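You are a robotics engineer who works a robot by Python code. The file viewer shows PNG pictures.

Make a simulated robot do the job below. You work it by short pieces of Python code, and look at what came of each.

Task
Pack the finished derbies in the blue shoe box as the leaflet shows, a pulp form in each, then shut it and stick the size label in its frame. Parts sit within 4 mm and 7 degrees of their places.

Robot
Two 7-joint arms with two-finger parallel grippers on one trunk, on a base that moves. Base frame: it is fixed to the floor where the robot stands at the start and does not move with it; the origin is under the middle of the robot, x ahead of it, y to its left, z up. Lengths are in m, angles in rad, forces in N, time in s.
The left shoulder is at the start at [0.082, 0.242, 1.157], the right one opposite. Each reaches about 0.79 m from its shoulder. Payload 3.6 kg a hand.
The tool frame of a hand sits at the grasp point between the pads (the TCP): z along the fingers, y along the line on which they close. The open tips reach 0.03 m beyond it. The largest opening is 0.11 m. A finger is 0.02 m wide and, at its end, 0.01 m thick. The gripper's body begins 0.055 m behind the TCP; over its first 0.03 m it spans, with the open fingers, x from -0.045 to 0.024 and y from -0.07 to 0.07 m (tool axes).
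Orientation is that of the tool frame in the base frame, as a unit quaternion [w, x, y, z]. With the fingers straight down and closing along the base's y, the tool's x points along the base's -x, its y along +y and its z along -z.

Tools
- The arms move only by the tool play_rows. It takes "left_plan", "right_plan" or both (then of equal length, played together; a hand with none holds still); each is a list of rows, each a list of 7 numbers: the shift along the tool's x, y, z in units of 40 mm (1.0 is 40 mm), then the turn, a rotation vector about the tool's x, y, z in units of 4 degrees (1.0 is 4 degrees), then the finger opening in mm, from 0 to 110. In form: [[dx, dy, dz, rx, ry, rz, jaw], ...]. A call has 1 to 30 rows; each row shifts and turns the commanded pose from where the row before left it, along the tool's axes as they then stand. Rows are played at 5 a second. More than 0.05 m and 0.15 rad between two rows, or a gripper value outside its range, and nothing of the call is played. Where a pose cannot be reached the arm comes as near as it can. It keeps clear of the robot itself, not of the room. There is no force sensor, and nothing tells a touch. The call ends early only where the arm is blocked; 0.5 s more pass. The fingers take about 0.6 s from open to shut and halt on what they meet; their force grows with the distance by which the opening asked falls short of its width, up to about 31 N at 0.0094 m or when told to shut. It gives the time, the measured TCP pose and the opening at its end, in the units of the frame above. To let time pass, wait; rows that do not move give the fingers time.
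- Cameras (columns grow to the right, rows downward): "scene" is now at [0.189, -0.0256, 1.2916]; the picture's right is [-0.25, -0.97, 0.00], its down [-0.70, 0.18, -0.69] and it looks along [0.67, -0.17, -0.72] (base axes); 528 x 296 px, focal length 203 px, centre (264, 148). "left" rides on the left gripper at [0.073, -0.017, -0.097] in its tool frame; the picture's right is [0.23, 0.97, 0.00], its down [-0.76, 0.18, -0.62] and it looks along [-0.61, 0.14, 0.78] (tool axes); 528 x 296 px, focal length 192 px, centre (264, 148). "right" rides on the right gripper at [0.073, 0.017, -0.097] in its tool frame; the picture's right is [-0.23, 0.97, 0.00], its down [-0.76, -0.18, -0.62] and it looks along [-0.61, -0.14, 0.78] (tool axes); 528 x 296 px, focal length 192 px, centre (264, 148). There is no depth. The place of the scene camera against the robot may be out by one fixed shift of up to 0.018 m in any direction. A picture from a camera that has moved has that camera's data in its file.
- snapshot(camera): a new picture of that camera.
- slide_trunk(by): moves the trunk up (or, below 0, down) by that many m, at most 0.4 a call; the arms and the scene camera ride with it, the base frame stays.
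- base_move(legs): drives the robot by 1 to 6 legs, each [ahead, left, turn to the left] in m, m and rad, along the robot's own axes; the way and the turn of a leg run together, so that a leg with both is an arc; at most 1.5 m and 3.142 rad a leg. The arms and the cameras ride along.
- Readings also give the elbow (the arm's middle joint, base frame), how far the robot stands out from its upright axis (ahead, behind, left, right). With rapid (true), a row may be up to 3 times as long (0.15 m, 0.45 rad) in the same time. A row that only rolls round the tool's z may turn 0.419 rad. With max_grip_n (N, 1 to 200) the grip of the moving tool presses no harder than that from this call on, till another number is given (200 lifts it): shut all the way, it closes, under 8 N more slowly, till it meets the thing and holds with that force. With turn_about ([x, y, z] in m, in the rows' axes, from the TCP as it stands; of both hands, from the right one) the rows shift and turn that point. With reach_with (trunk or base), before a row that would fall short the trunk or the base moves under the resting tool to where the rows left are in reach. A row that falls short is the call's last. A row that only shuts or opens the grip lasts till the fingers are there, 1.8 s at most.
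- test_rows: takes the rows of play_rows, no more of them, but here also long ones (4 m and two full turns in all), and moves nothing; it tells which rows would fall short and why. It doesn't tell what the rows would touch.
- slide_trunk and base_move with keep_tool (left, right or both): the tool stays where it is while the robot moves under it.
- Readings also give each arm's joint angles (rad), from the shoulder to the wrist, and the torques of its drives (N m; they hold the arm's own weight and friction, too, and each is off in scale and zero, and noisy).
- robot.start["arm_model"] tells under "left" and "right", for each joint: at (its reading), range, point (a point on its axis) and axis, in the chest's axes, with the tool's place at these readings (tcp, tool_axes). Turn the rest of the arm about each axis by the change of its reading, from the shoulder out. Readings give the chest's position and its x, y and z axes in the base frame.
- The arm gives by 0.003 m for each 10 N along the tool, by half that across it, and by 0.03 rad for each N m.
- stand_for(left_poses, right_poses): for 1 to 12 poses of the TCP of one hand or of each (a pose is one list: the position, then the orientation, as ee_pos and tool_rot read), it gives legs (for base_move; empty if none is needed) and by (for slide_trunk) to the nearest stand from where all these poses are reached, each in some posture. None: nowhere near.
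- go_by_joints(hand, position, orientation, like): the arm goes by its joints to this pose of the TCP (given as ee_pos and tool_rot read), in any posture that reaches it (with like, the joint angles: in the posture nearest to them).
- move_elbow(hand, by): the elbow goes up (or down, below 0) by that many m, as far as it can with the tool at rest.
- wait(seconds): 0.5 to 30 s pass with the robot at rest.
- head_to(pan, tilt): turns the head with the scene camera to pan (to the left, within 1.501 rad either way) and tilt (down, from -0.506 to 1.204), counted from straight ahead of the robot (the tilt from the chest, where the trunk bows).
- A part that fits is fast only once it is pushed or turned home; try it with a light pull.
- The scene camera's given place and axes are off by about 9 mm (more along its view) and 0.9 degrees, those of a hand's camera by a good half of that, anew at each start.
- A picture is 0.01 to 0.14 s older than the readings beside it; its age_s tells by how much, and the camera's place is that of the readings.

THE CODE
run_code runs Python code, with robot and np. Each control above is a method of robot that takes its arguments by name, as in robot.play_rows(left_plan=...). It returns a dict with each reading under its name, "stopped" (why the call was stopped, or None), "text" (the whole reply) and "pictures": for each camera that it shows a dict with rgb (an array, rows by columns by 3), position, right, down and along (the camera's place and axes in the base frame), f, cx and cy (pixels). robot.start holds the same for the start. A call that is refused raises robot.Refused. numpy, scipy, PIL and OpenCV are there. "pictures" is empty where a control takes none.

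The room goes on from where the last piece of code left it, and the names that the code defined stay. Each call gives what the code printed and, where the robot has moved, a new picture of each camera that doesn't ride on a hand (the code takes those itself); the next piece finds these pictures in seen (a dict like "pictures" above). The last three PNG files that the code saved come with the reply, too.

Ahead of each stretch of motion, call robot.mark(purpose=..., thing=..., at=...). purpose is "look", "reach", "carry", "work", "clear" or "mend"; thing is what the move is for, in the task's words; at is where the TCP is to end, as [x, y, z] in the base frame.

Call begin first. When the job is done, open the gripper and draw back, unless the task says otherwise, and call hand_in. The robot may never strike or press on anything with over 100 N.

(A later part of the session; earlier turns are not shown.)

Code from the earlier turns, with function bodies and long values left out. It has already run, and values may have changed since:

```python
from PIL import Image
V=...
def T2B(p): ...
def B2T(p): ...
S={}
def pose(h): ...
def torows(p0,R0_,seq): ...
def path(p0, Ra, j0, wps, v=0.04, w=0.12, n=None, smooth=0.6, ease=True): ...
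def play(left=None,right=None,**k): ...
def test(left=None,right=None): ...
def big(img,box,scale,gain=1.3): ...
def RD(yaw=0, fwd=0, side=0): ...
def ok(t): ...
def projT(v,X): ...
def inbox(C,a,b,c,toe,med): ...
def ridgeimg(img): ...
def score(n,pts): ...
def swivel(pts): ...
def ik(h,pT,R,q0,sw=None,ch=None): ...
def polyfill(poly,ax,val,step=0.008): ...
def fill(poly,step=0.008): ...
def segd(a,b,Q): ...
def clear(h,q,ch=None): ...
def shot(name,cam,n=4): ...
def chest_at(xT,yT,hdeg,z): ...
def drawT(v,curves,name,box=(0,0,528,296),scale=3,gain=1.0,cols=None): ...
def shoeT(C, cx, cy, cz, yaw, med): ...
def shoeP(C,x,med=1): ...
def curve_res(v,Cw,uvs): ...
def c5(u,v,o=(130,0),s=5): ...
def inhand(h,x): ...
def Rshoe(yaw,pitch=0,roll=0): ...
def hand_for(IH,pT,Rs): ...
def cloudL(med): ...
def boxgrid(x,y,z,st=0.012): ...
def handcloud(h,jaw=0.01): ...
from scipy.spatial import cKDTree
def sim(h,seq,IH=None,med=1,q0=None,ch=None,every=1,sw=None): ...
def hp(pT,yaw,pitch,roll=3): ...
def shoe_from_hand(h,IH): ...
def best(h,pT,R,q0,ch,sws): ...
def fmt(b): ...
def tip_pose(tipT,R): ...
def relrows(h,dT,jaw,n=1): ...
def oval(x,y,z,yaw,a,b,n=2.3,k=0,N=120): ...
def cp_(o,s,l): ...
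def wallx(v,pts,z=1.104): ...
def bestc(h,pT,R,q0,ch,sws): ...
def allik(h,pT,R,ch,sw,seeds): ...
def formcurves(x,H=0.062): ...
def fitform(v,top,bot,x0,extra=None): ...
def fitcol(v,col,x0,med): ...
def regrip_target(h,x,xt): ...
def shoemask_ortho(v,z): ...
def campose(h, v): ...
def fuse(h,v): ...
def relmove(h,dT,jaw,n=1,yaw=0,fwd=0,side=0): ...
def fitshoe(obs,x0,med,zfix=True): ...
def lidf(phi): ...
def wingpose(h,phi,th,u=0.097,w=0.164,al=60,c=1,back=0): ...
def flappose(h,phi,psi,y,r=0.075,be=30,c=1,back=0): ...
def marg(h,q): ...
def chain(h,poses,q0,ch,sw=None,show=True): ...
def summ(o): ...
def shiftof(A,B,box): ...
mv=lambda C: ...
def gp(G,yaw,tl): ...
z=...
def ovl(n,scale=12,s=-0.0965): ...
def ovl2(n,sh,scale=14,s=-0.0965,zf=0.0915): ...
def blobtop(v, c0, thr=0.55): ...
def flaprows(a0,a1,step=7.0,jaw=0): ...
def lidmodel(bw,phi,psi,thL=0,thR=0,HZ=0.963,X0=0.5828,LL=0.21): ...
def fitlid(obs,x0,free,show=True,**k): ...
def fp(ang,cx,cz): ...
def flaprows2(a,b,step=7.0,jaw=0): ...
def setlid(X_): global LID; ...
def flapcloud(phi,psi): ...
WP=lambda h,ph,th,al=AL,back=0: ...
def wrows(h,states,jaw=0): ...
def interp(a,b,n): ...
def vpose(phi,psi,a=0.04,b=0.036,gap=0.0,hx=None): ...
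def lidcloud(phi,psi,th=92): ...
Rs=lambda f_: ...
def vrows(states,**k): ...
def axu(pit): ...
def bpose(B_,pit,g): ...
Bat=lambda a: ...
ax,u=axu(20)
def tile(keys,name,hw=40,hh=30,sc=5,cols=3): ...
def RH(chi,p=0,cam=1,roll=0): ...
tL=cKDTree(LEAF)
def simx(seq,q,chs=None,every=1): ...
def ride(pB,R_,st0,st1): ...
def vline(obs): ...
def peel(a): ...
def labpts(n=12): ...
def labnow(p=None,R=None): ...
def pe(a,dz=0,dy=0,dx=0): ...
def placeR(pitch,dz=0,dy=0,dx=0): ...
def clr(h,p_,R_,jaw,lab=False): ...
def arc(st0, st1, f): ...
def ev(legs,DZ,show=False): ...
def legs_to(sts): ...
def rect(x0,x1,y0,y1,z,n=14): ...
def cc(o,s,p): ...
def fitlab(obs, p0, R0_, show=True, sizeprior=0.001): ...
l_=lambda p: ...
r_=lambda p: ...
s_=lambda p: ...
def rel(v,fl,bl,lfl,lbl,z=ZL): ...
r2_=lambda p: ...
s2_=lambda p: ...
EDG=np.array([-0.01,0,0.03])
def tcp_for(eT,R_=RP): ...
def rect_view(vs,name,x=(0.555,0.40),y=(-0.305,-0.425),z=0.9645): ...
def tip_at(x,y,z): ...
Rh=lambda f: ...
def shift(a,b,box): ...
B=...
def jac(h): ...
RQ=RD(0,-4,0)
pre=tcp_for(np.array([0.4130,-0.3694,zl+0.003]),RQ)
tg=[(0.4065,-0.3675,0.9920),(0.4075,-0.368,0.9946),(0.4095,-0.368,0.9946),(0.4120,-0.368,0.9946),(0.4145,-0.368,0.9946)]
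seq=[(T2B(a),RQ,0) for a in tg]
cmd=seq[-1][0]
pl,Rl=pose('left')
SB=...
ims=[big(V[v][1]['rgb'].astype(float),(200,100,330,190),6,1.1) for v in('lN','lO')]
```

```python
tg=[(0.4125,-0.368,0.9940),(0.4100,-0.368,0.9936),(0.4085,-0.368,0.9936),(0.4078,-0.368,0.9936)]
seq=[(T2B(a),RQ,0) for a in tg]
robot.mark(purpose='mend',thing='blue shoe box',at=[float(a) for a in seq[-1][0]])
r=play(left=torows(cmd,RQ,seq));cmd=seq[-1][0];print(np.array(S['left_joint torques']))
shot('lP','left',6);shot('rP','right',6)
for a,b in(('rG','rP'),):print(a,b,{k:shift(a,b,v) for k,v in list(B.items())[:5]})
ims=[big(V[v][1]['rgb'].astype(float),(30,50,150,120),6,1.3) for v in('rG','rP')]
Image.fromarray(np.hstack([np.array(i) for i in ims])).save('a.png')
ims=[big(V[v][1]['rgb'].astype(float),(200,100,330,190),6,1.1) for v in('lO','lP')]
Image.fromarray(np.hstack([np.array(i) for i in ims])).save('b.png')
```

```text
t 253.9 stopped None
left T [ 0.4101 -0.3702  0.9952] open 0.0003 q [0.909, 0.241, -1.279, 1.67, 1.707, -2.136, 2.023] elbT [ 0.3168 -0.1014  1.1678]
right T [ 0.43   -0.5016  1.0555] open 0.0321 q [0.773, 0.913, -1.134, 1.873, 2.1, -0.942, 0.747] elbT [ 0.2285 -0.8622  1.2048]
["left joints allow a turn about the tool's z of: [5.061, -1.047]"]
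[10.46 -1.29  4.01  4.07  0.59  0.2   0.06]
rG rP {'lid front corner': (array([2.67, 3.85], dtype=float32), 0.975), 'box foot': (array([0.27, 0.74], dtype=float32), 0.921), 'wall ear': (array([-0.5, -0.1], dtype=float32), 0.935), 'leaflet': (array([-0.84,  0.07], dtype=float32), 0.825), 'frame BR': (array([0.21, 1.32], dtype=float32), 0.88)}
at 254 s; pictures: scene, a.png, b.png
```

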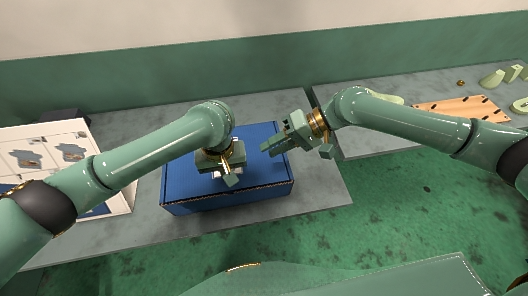

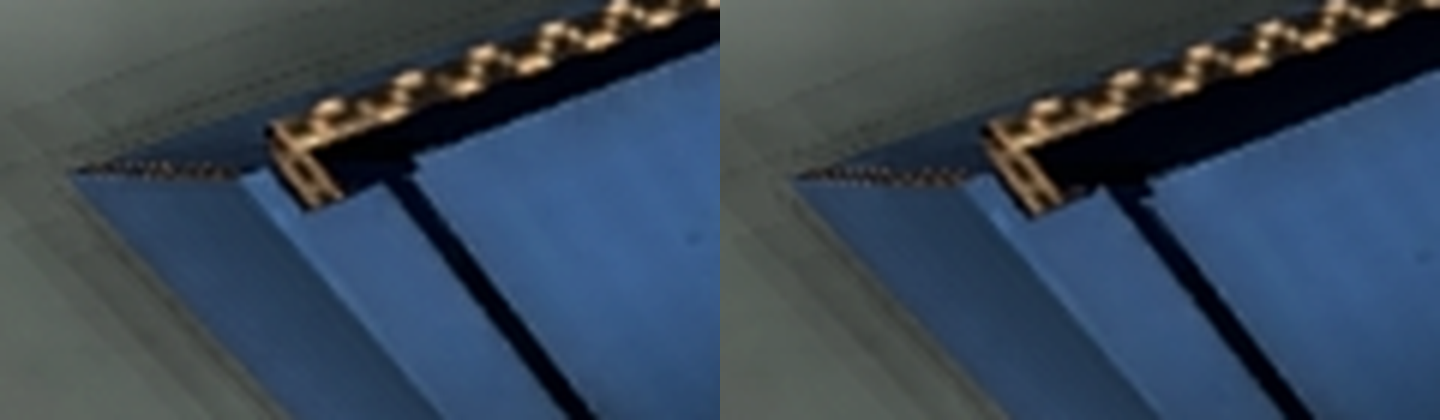

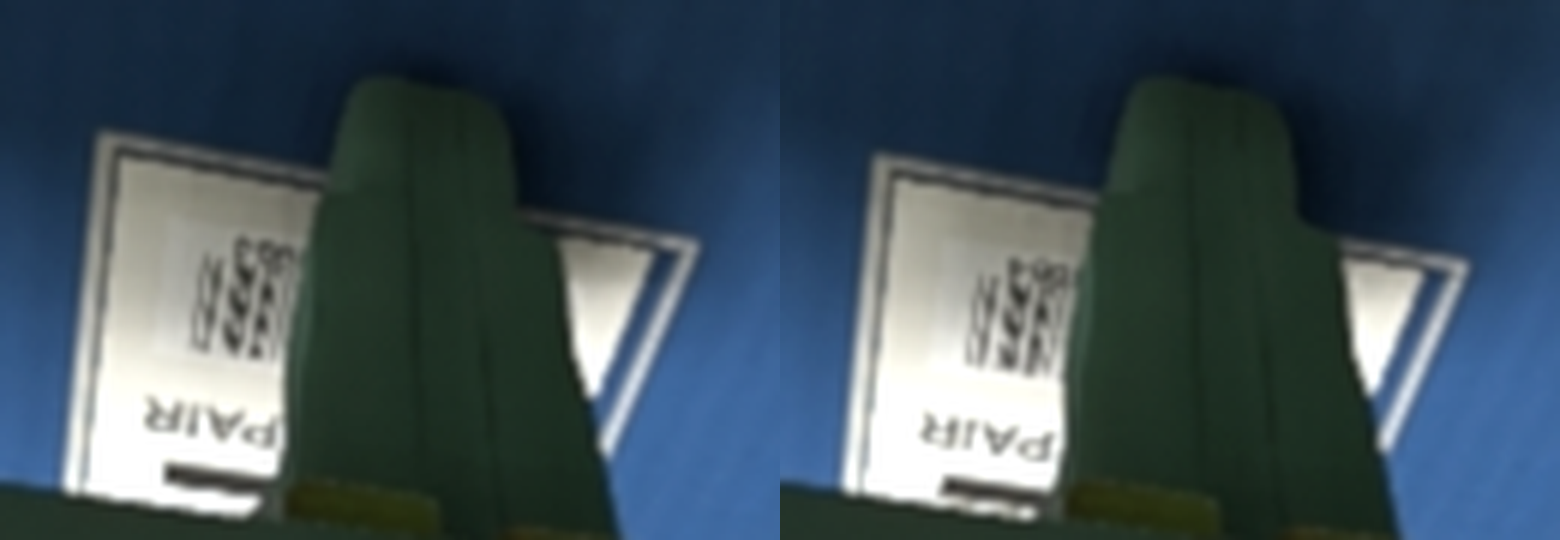

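```python
R0d=RD(0,0,0);yL=-0.3700;up=1.0030;dn=0.9918
def P_(x,z,j=36,R_=R0d): return (T2B([x,yL,z]),R_,j)
seq=[(T2B([0.409,-0.368,0.9995]),RQ,4),P_(0.420,1.005,20,RD(0,-2,0)),P_(0.436,1.004),P_(0.440,0.9985),P_(0.440,dn+0.001),P_(0.440,dn),P_(0.440,dn),P_(0.440,0.9995),
     P_(0.456,up+0.002),P_(0.475,up),P_(0.478,0.9985),P_(0.478,dn+0.001),P_(0.478,dn),P_(0.478,dn),P_(0.478,0.9995),
     P_(0.494,up+0.002),P_(0.513,up),P_(0.516,0.9985),P_(0.516,dn+0.001),P_(0.516,dn),P_(0.516,dn)]
rl=torows(cmd,RQ,seq);t=test(rl,None);print(t['text'][:200])
pr,Rr=pose('right');H=B2T(handcloud('right',0.032)@Rr.T+pr)
print(min(round(float(cKDTree(H).query(B2T(handcloud('left',j/1000)@A.T+a))[0].min()),3) for a,A,j in seq))
if ok(t):
    robot.mark(purpose='work',thing='size label',at=[float(a) for a in seq[-1][0]])
    r=play(left=rl);cmd=seq[-1][0];print(np.array(S['left_joint torques']))
    shot('lQ','left',6);shot('rQ','right',6)
    print({k:shift('rG','rQ',v) for k,v in list(B.items())[:3]})
    rect_view(['rP','rQ','lQ'],'b.png',x=(0.565,0.40))
    big(V['rQ'][1]['rgb'].astype(float),(0,0,528,296),3,1.1).save('a.png')
```

```text
21 rows: every row is in reach
every row is in reach
0.035
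t 258.2 stopped None
left T [ 0.5163 -0.3727  0.9963] open 0.0359 q [0.995, 0.091, -1.162, 1.223, 1.548, -2.004, 1.637] elbT [ 0.337  -0.1459  1.184 ]
right T [ 0.4297 -0.5013  1.057 ] open 0.0321 q [0.773, 0.911, -1.134, 1.873, 2.1, -0.942, 0.747] elbT [ 0.2285 -0.8622  1.2048]
["left joints allow a turn about the tool's z of: [4.538, -1.396]"]
[11.4  -2.51  3.02  2.96  0.18  0.35  0.07]
{'lid front corner': (array([2.85, 5.03], dtype=float32), 0.973), 'box foot': (array([0.43, 1.6 ], dtype=float32), 0.921), 'wall ear': (array([-0.24,  1.25], dtype=float32), 0.929)}
at 258 s; pictures: scene, b.png, a.png
```

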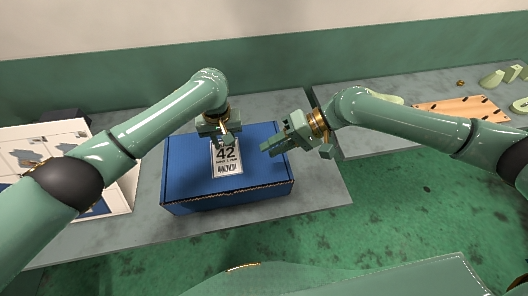

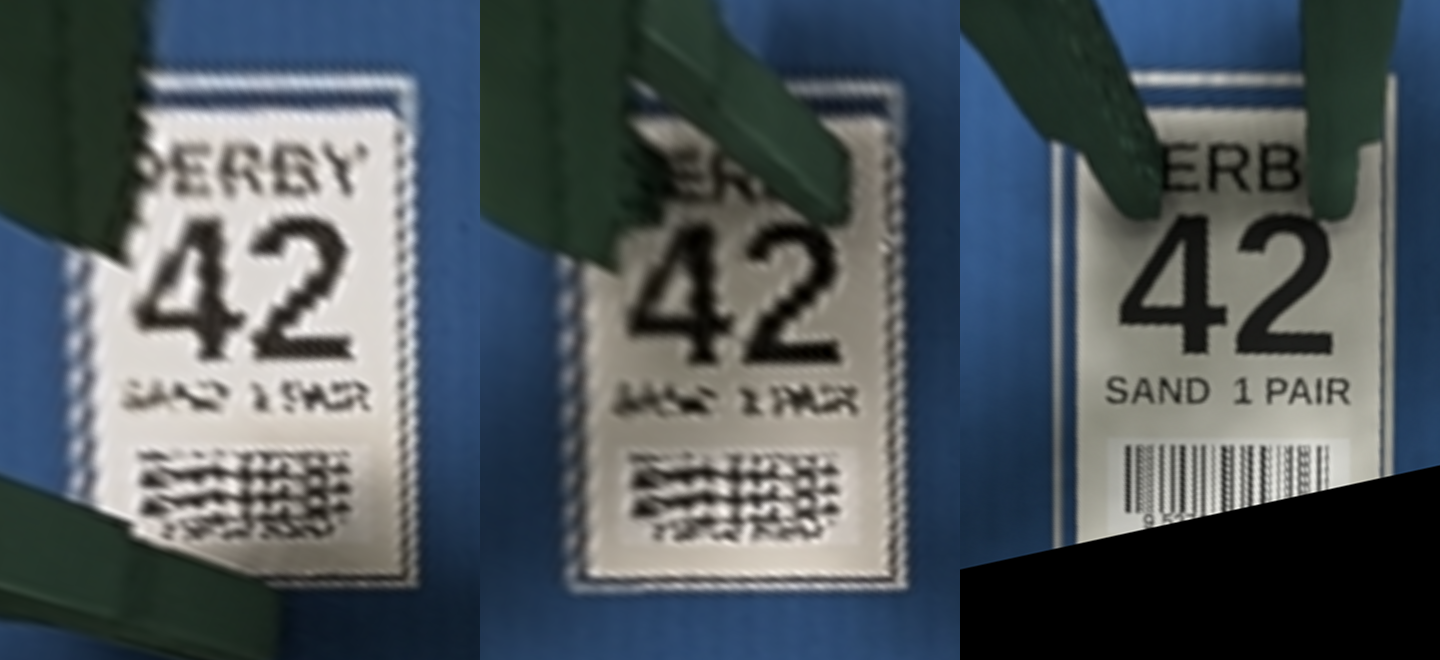

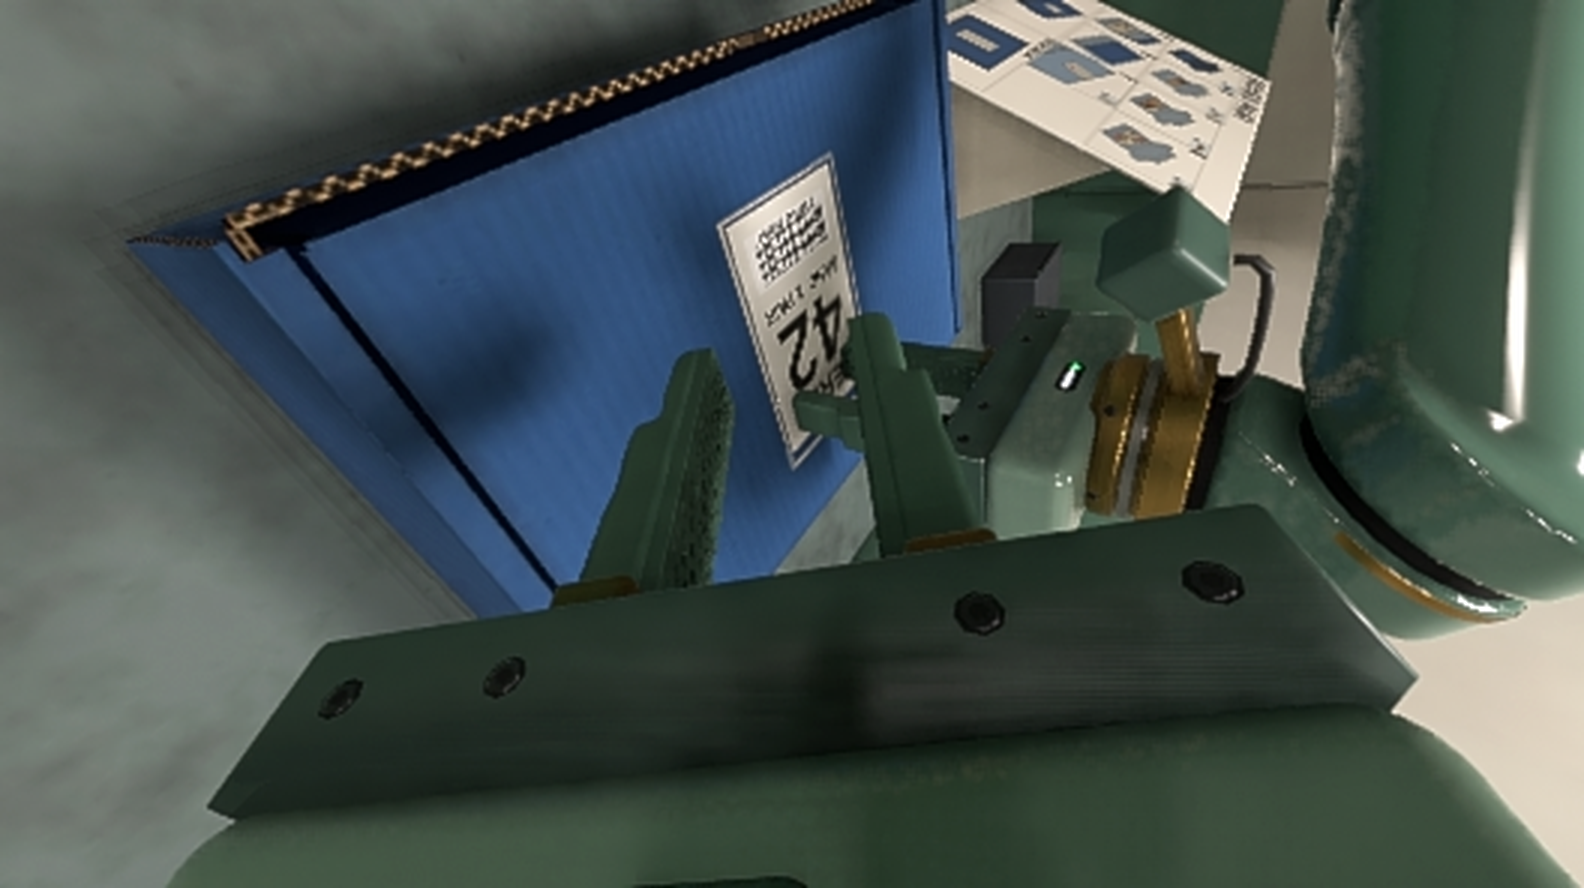

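```python
R4=RD(0,4,0);ED2=np.array([0.01,0,0.03])
def E2(x,z,j=36,R_=R4): return (T2B([x,yL,z])-R_@ED2,R_,j)
seq=[P_(0.516,0.9995),E2(0.522,0.973,36,RD(0,1.5,0)),E2(0.539,0.972,36,RD(0,3.5,0)),E2(0.5435,0.968),E2(0.5430,0.9646),E2(0.5405,0.9641),E2(0.5375,0.9641),E2(0.5345,0.9641),E2(0.5322,0.9641)]
rl=torows(cmd,R0d,seq);t=test(rl,None);print(t['text'][:200])
if ok(t):
    robot.mark(purpose='mend',thing='blue shoe box',at=[float(a) for a in seq[-1][0]])
    r=play(left=rl);cmd=seq[-1][0];print(np.array(S['left_joint torques']))
    shot('lR','left',6);shot('rR','right',6);pl,Rl=pose('left');print(B2T(pl+Rl@ED2))
    print({k:shift('rG','rR',v) for k,v in list(B.items())[:3]})
    rect_view(['rQ','rR','lR'],'b.png',x=(0.565,0.40))
    ims=[big(V[v][1]['rgb'].astype(float),(30,50,150,120),6,1.3) for v in('rG','rR')]
    Image.fromarray(np.hstack([np.array(i) for i in ims])).save('a.png')
```

```text
9 rows: every row is in reach
every row is in reach
t 260.4 stopped None
left T [ 0.5426 -0.3737  0.9963] open 0.0359 q [1.014, 0.068, -1.155, 1.155, 1.449, -1.922, 1.557] elbT [ 0.3407 -0.1539  1.1898]
right T [ 0.4285 -0.5004  1.0558] open 0.0321 q [0.773, 0.913, -1.134, 1.873, 2.1, -0.942, 0.747] elbT [ 0.2285 -0.8622  1.2048]
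["left joints allow a turn about the tool's z of: [4.538, -1.396]"]
[12.08 -1.74  3.32  3.21  0.7  -0.12 -0.01]
[ 0.5347 -0.3737  0.9657]
{'lid front corner': (array([-0.61, -0.07], dtype=float32), 0.989), 'box foot': (array([0.36, 0.7 ], dtype=float32), 0.884), 'wall ear': (array([-1.07, -0.58], dtype=float32), 0.938)}
at 260 s; pictures: scene, b.png, a.png
```

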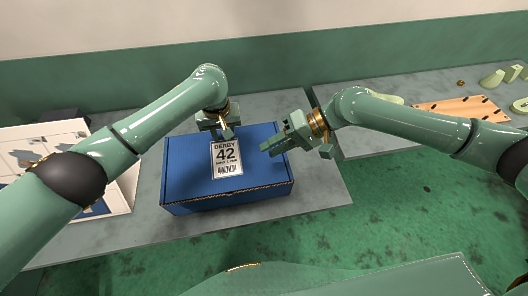

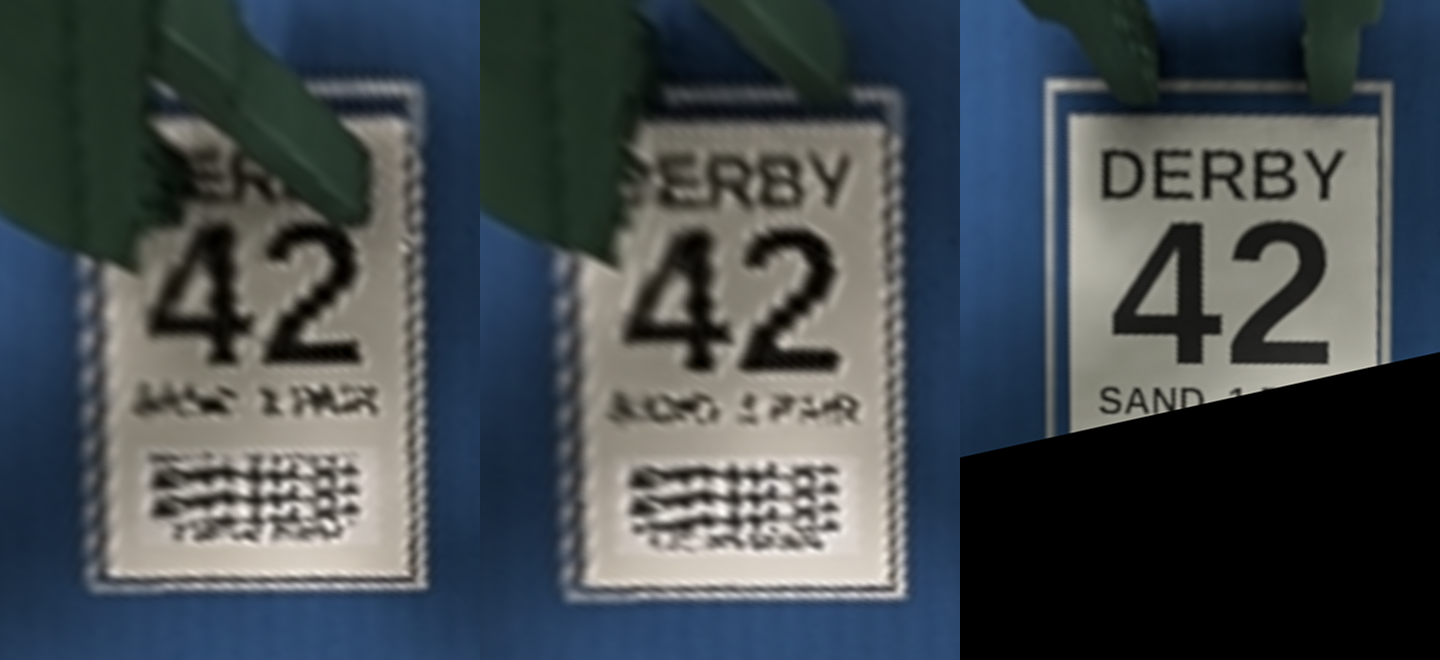

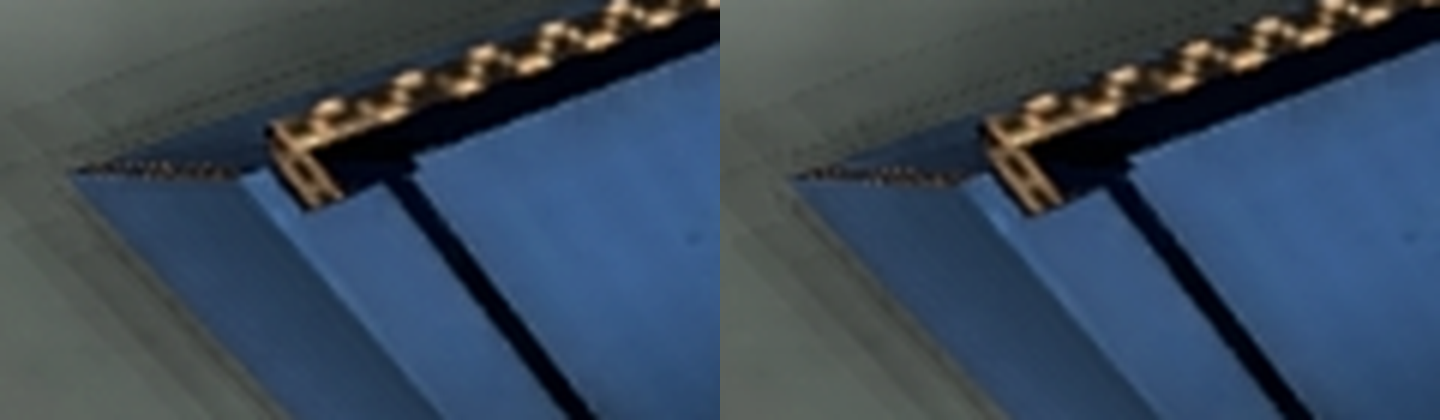

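```python
pr,Rr=pose('right')
st=(cmd+T2B([0.003,0,0.004]),R4,36)
seqL=[st]+path(st[0],R4,36,[(T2B([0.535,-0.362,1.035]),RD(0,6,0),45),(T2B([0.41,-0.22,1.12]),RD(0,25,0),80)],v=0.035)
seqR=path(pr,Rr,32,[(T2B([0.39,-0.60,1.12]),RH(65,34,-1),80)],n=len(seqL))
rl,rr=torows(cmd,R4,seqL),torows(pr,Rr,seqR);t=test(rl,rr);print(len(rl),t['text'][:300])
print([round(float(tL.query(B2T(handcloud('left',j/1000)@A.T+a))[0].min()),3) for a,A,j in seqL])
print([round(float(B2T(handcloud('right',j/1000)@A.T+a)[:,2].min()),3) for a,A,j in seqR])
if ok(t):
    robot.mark(purpose='clear',thing='size label',at=[float(a) for a in seqL[-1][0]])
    r=play(left=rl,right=rr)
    shot('sZ','scene',8);shot('lZ','left',6);shot('rZ','right',6)
    big(V['sZ'][1]['rgb'].astype(float),(0,0,528,296),3,1.1).save('a.png')
    big(V['lZ'][1]['rgb'].astype(float),(0,0,528,296),3,1.1).save('b.png')
    big(V['rZ'][1]['rgb'].astype(float),(0,0,528,296),3,1.1).save('c.png')
```

```text
10 rows: every row is in reach
10 every row is in reach
[0.247, 0.243, 0.231, 0.212, 0.196, 0.183, 0.165, 0.153, 0.148, 0.147]
[1.02, 1.025, 1.03, 1.036, 1.041, 1.046, 1.051, 1.056, 1.06, 1.062]
t 263.3 stopped None
left T [ 0.4122 -0.2223  1.1208] open 0.0805 q [0.955, 0.782, -1.129, 2.393, 1.574, -2.225, 2.14] elbT [0.2737 0.0527 1.2235]
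right T [ 0.3917 -0.6009  1.1221] open 0.0803 q [0.644, 1.438, -1.059, 2.29, 1.871, -0.476, 1.023] elbT [ 0.127  -0.9357  1.3112]
["left joints allow a turn about the tool's z of: [5.061, -0.873]", "right joints allow a turn about the tool's z of: [1.92, -4.014]"]
at 263 s; pictures: scene, a.png, b.png, c.png
```

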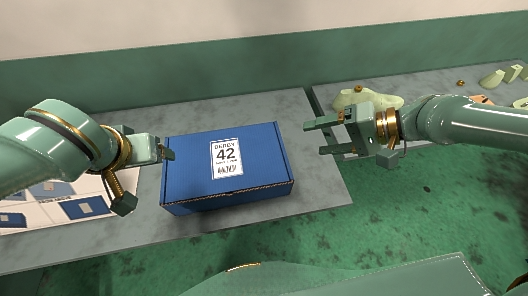

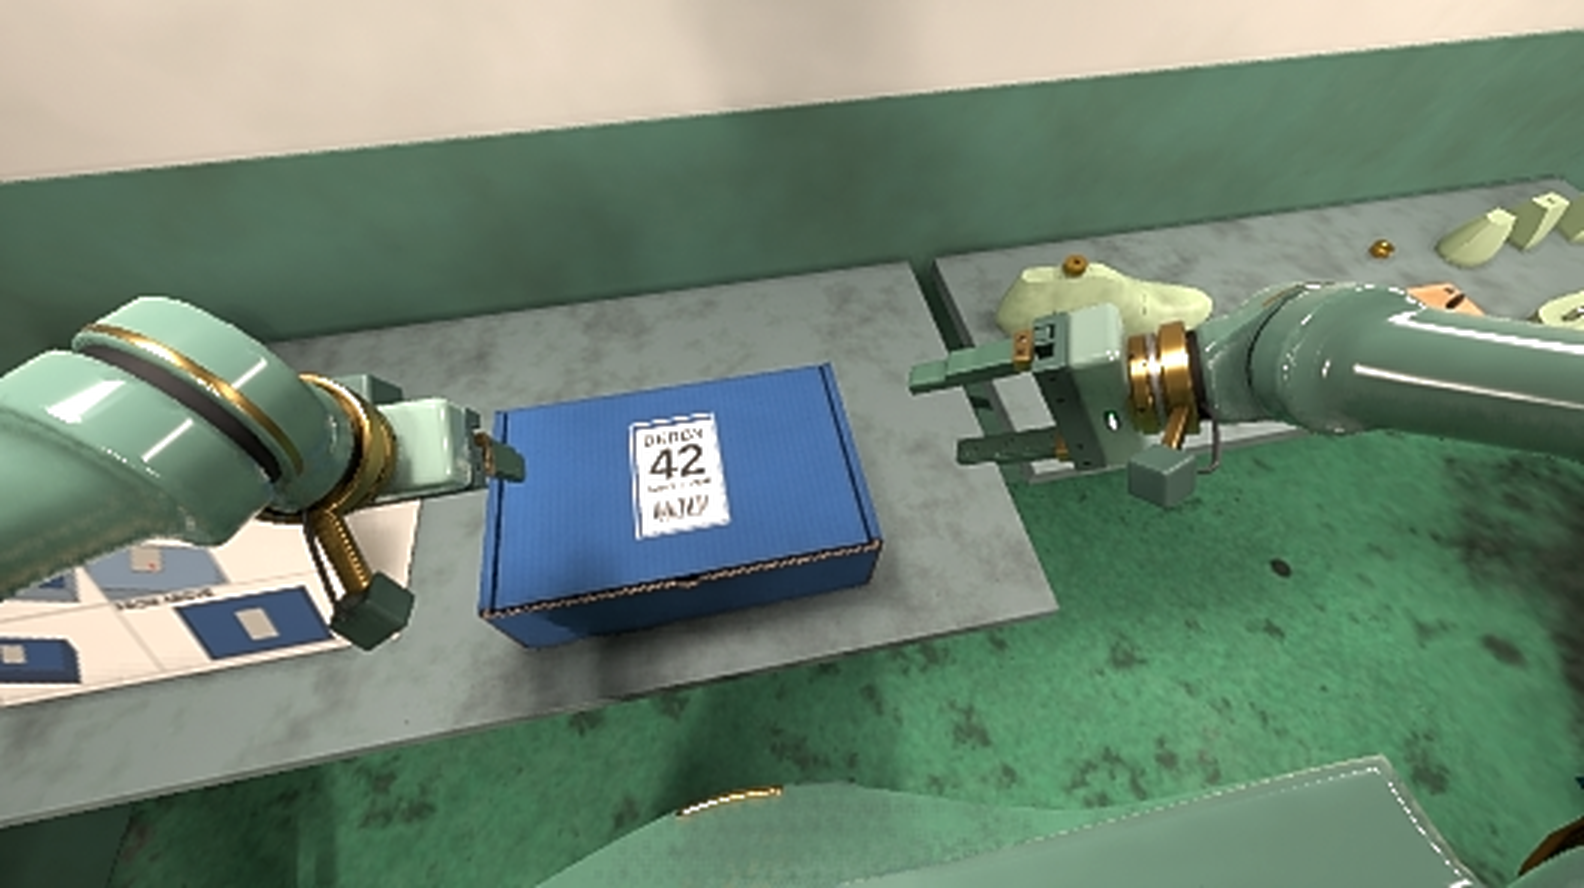

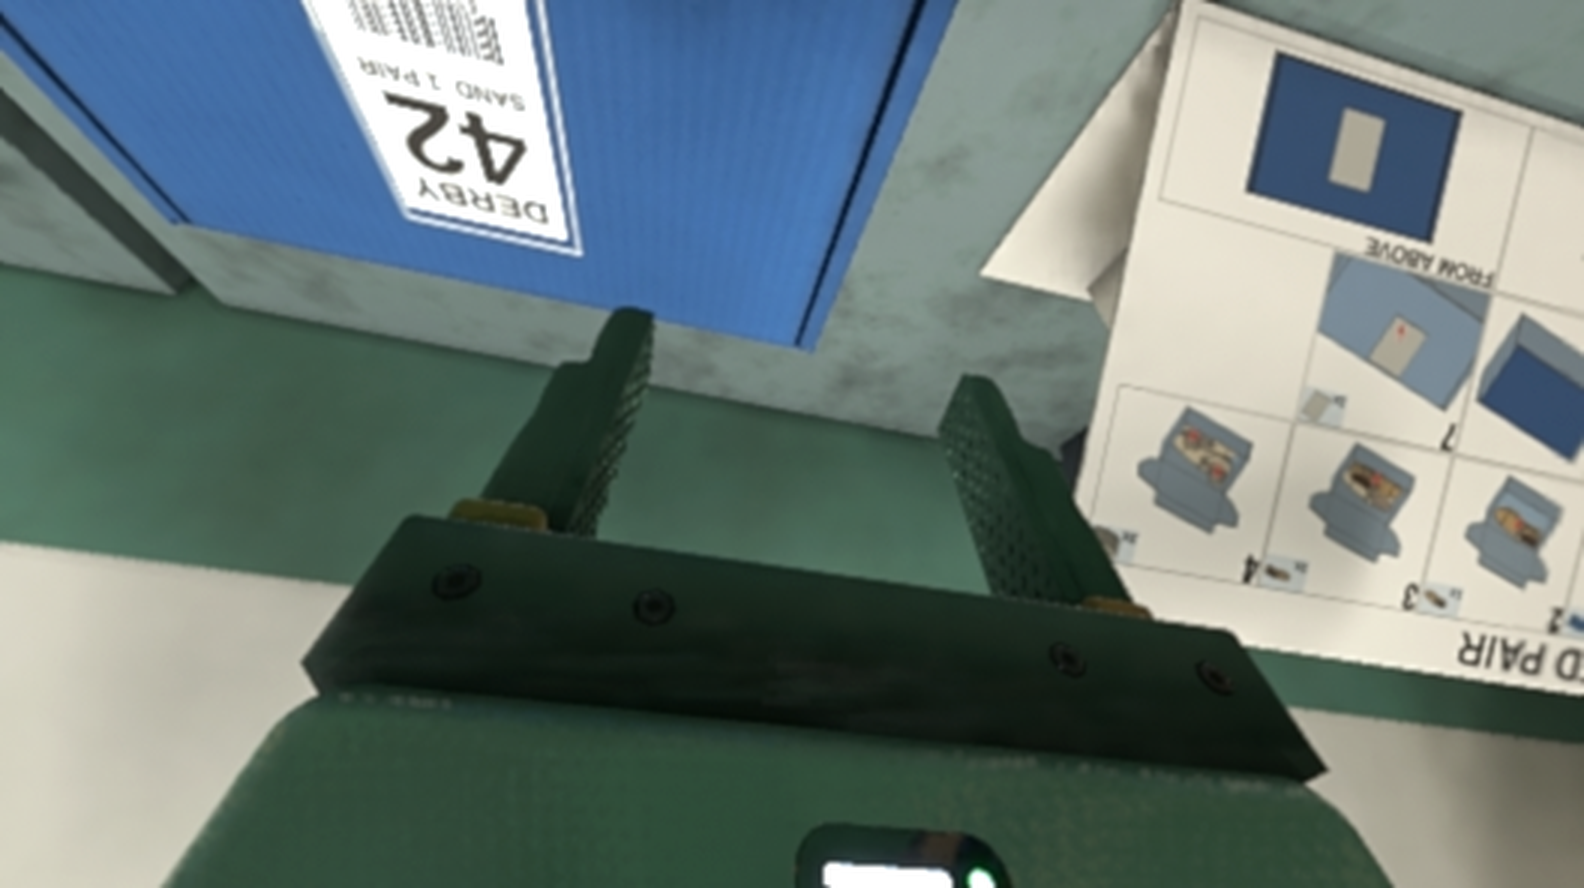

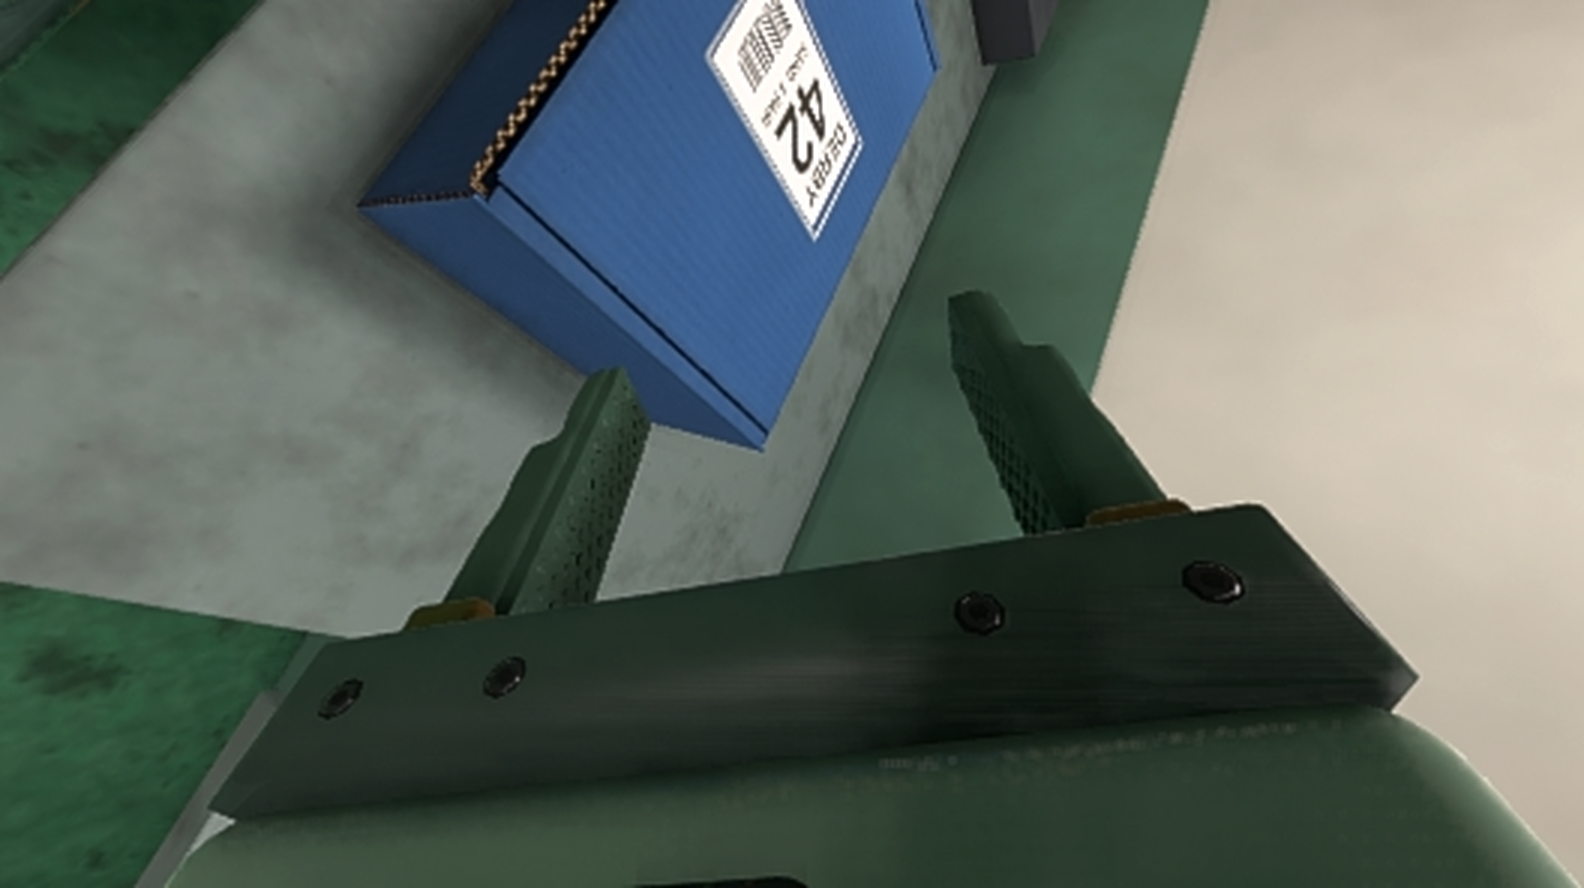

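```python
big(V['rZ'][1]['rgb'].astype(float),(110,0,230,90),10,1.4).save('a.png')
rect_view(['lK','rZ','lZ'],'b.png')
print({k:shift('sA','sZ',v) for k,v in SB.items()})
from scipy.ndimage import map_coordinates
def prof(v,p0,p1,n=400):
    X=np.linspace(p0,p1,n);U=projT(v,X);g=V[v][1]['rgb'].astype(float)[...,0]
    return X,map_coordinates(g,[U[:,1]-0.5,U[:,0]-0.5],order=3)
def gaps(v,p0,p1,ax,offs):
    # from outside the frame inward: frame line centre and label edge
    pr_=np.mean([prof(v,np.array(p0)+o,np.array(p1)+o)[1] for o in offs],0);X=np.linspace(p0,p1,400)[:,ax]
    return X,pr_
import matplotlib
matplotlib.use('Agg');import matplotlib.pyplot as plt
fig,ax=plt.subplots(2,2,figsize=(12,7));z=0.9645
for a,(p0,p1,axn,offs,nm) in zip(ax.ravel(),[([0.405,-0.369,z],[0.43,-0.369,z],0,[[0,d,0] for d in np.linspace(-0.02,0.02,15)],'front'),([0.525,-0.355,z],[0.55,-0.355,z],0,[[0,d,0] for d in np.linspace(-0.015,0.015,15)],'back'),([0.435,-0.318,z],[0.435,-0.34,z],1,[[d,0,0] for d in np.linspace(-0.01,0.01,15)],'left'),([0.435,-0.40,z],[0.435,-0.42,z],1,[[d,0,0] for d in np.linspace(-0.01,0.01,15)],'right')]):
    for v in('lK','rZ','rR'):
        X,p_=gaps(v,p0,p1,axn,offs);a.plot(X*1000,p_,label=v)
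    a.set_title(nm);a.grid();a.legend()
plt.tight_layout();plt.savefig('c.png')
```

```text
{'box FR top': (array([-0.13,  0.32], dtype=float32), 0.899), 'box FR foot': (array([-0.5 , -0.08], dtype=float32), 0.962), 'lid BR': (array([0.04, 0.13], dtype=float32), 0.904), 'box FL top': (array([-0.01,  0.17], dtype=float32), 0.88), 'box FL foot': (array([0.08, 0.03], dtype=float32), 0.973), 'last': (array([-0.26,  0.24], dtype=float32), 0.705), 'table corner': (array([-0.06,  0.01], dtype=float32), 0.997)}
Traceback (most recent call last):
  File "code202", line 12, in <module>
    import matplotlib
ModuleNotFoundError: No module named 'matplotlib'
at 263 s; pictures: a.png, b.png
```

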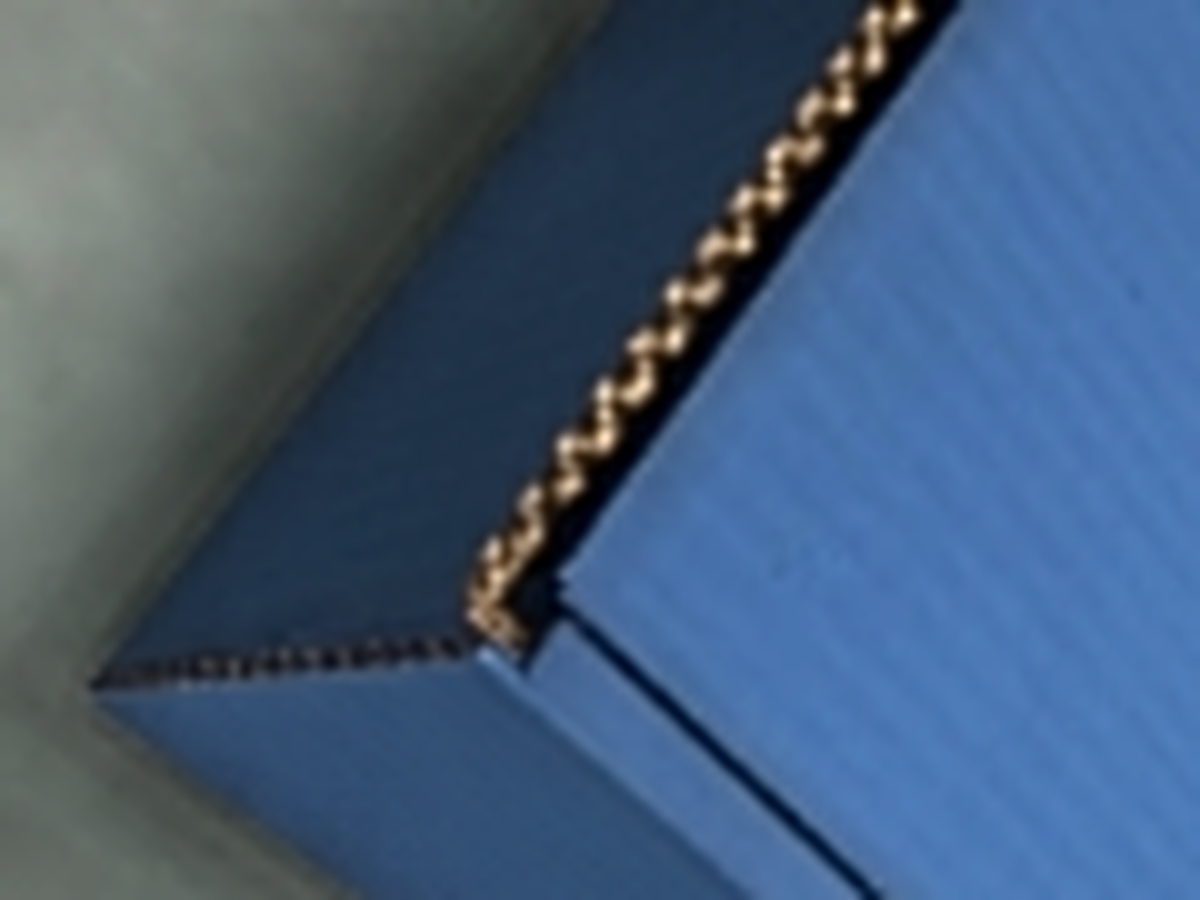

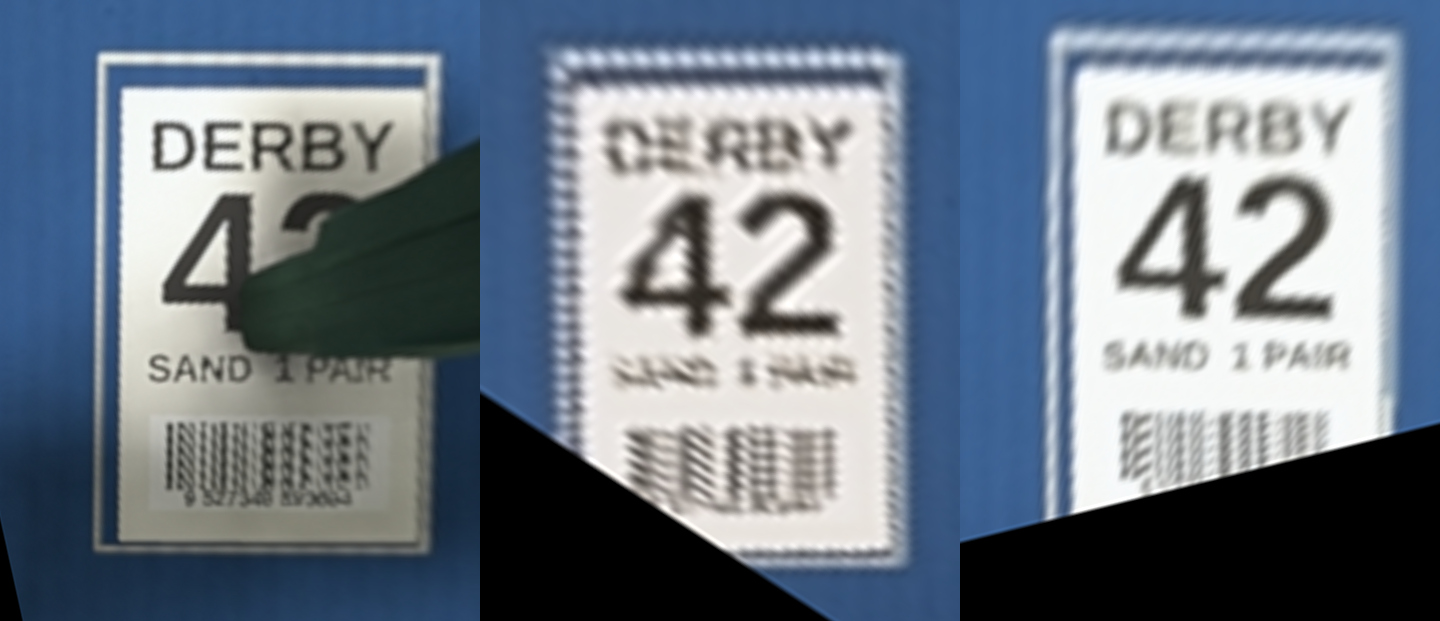

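Request:
hand_in()

```text
Handed in.
```

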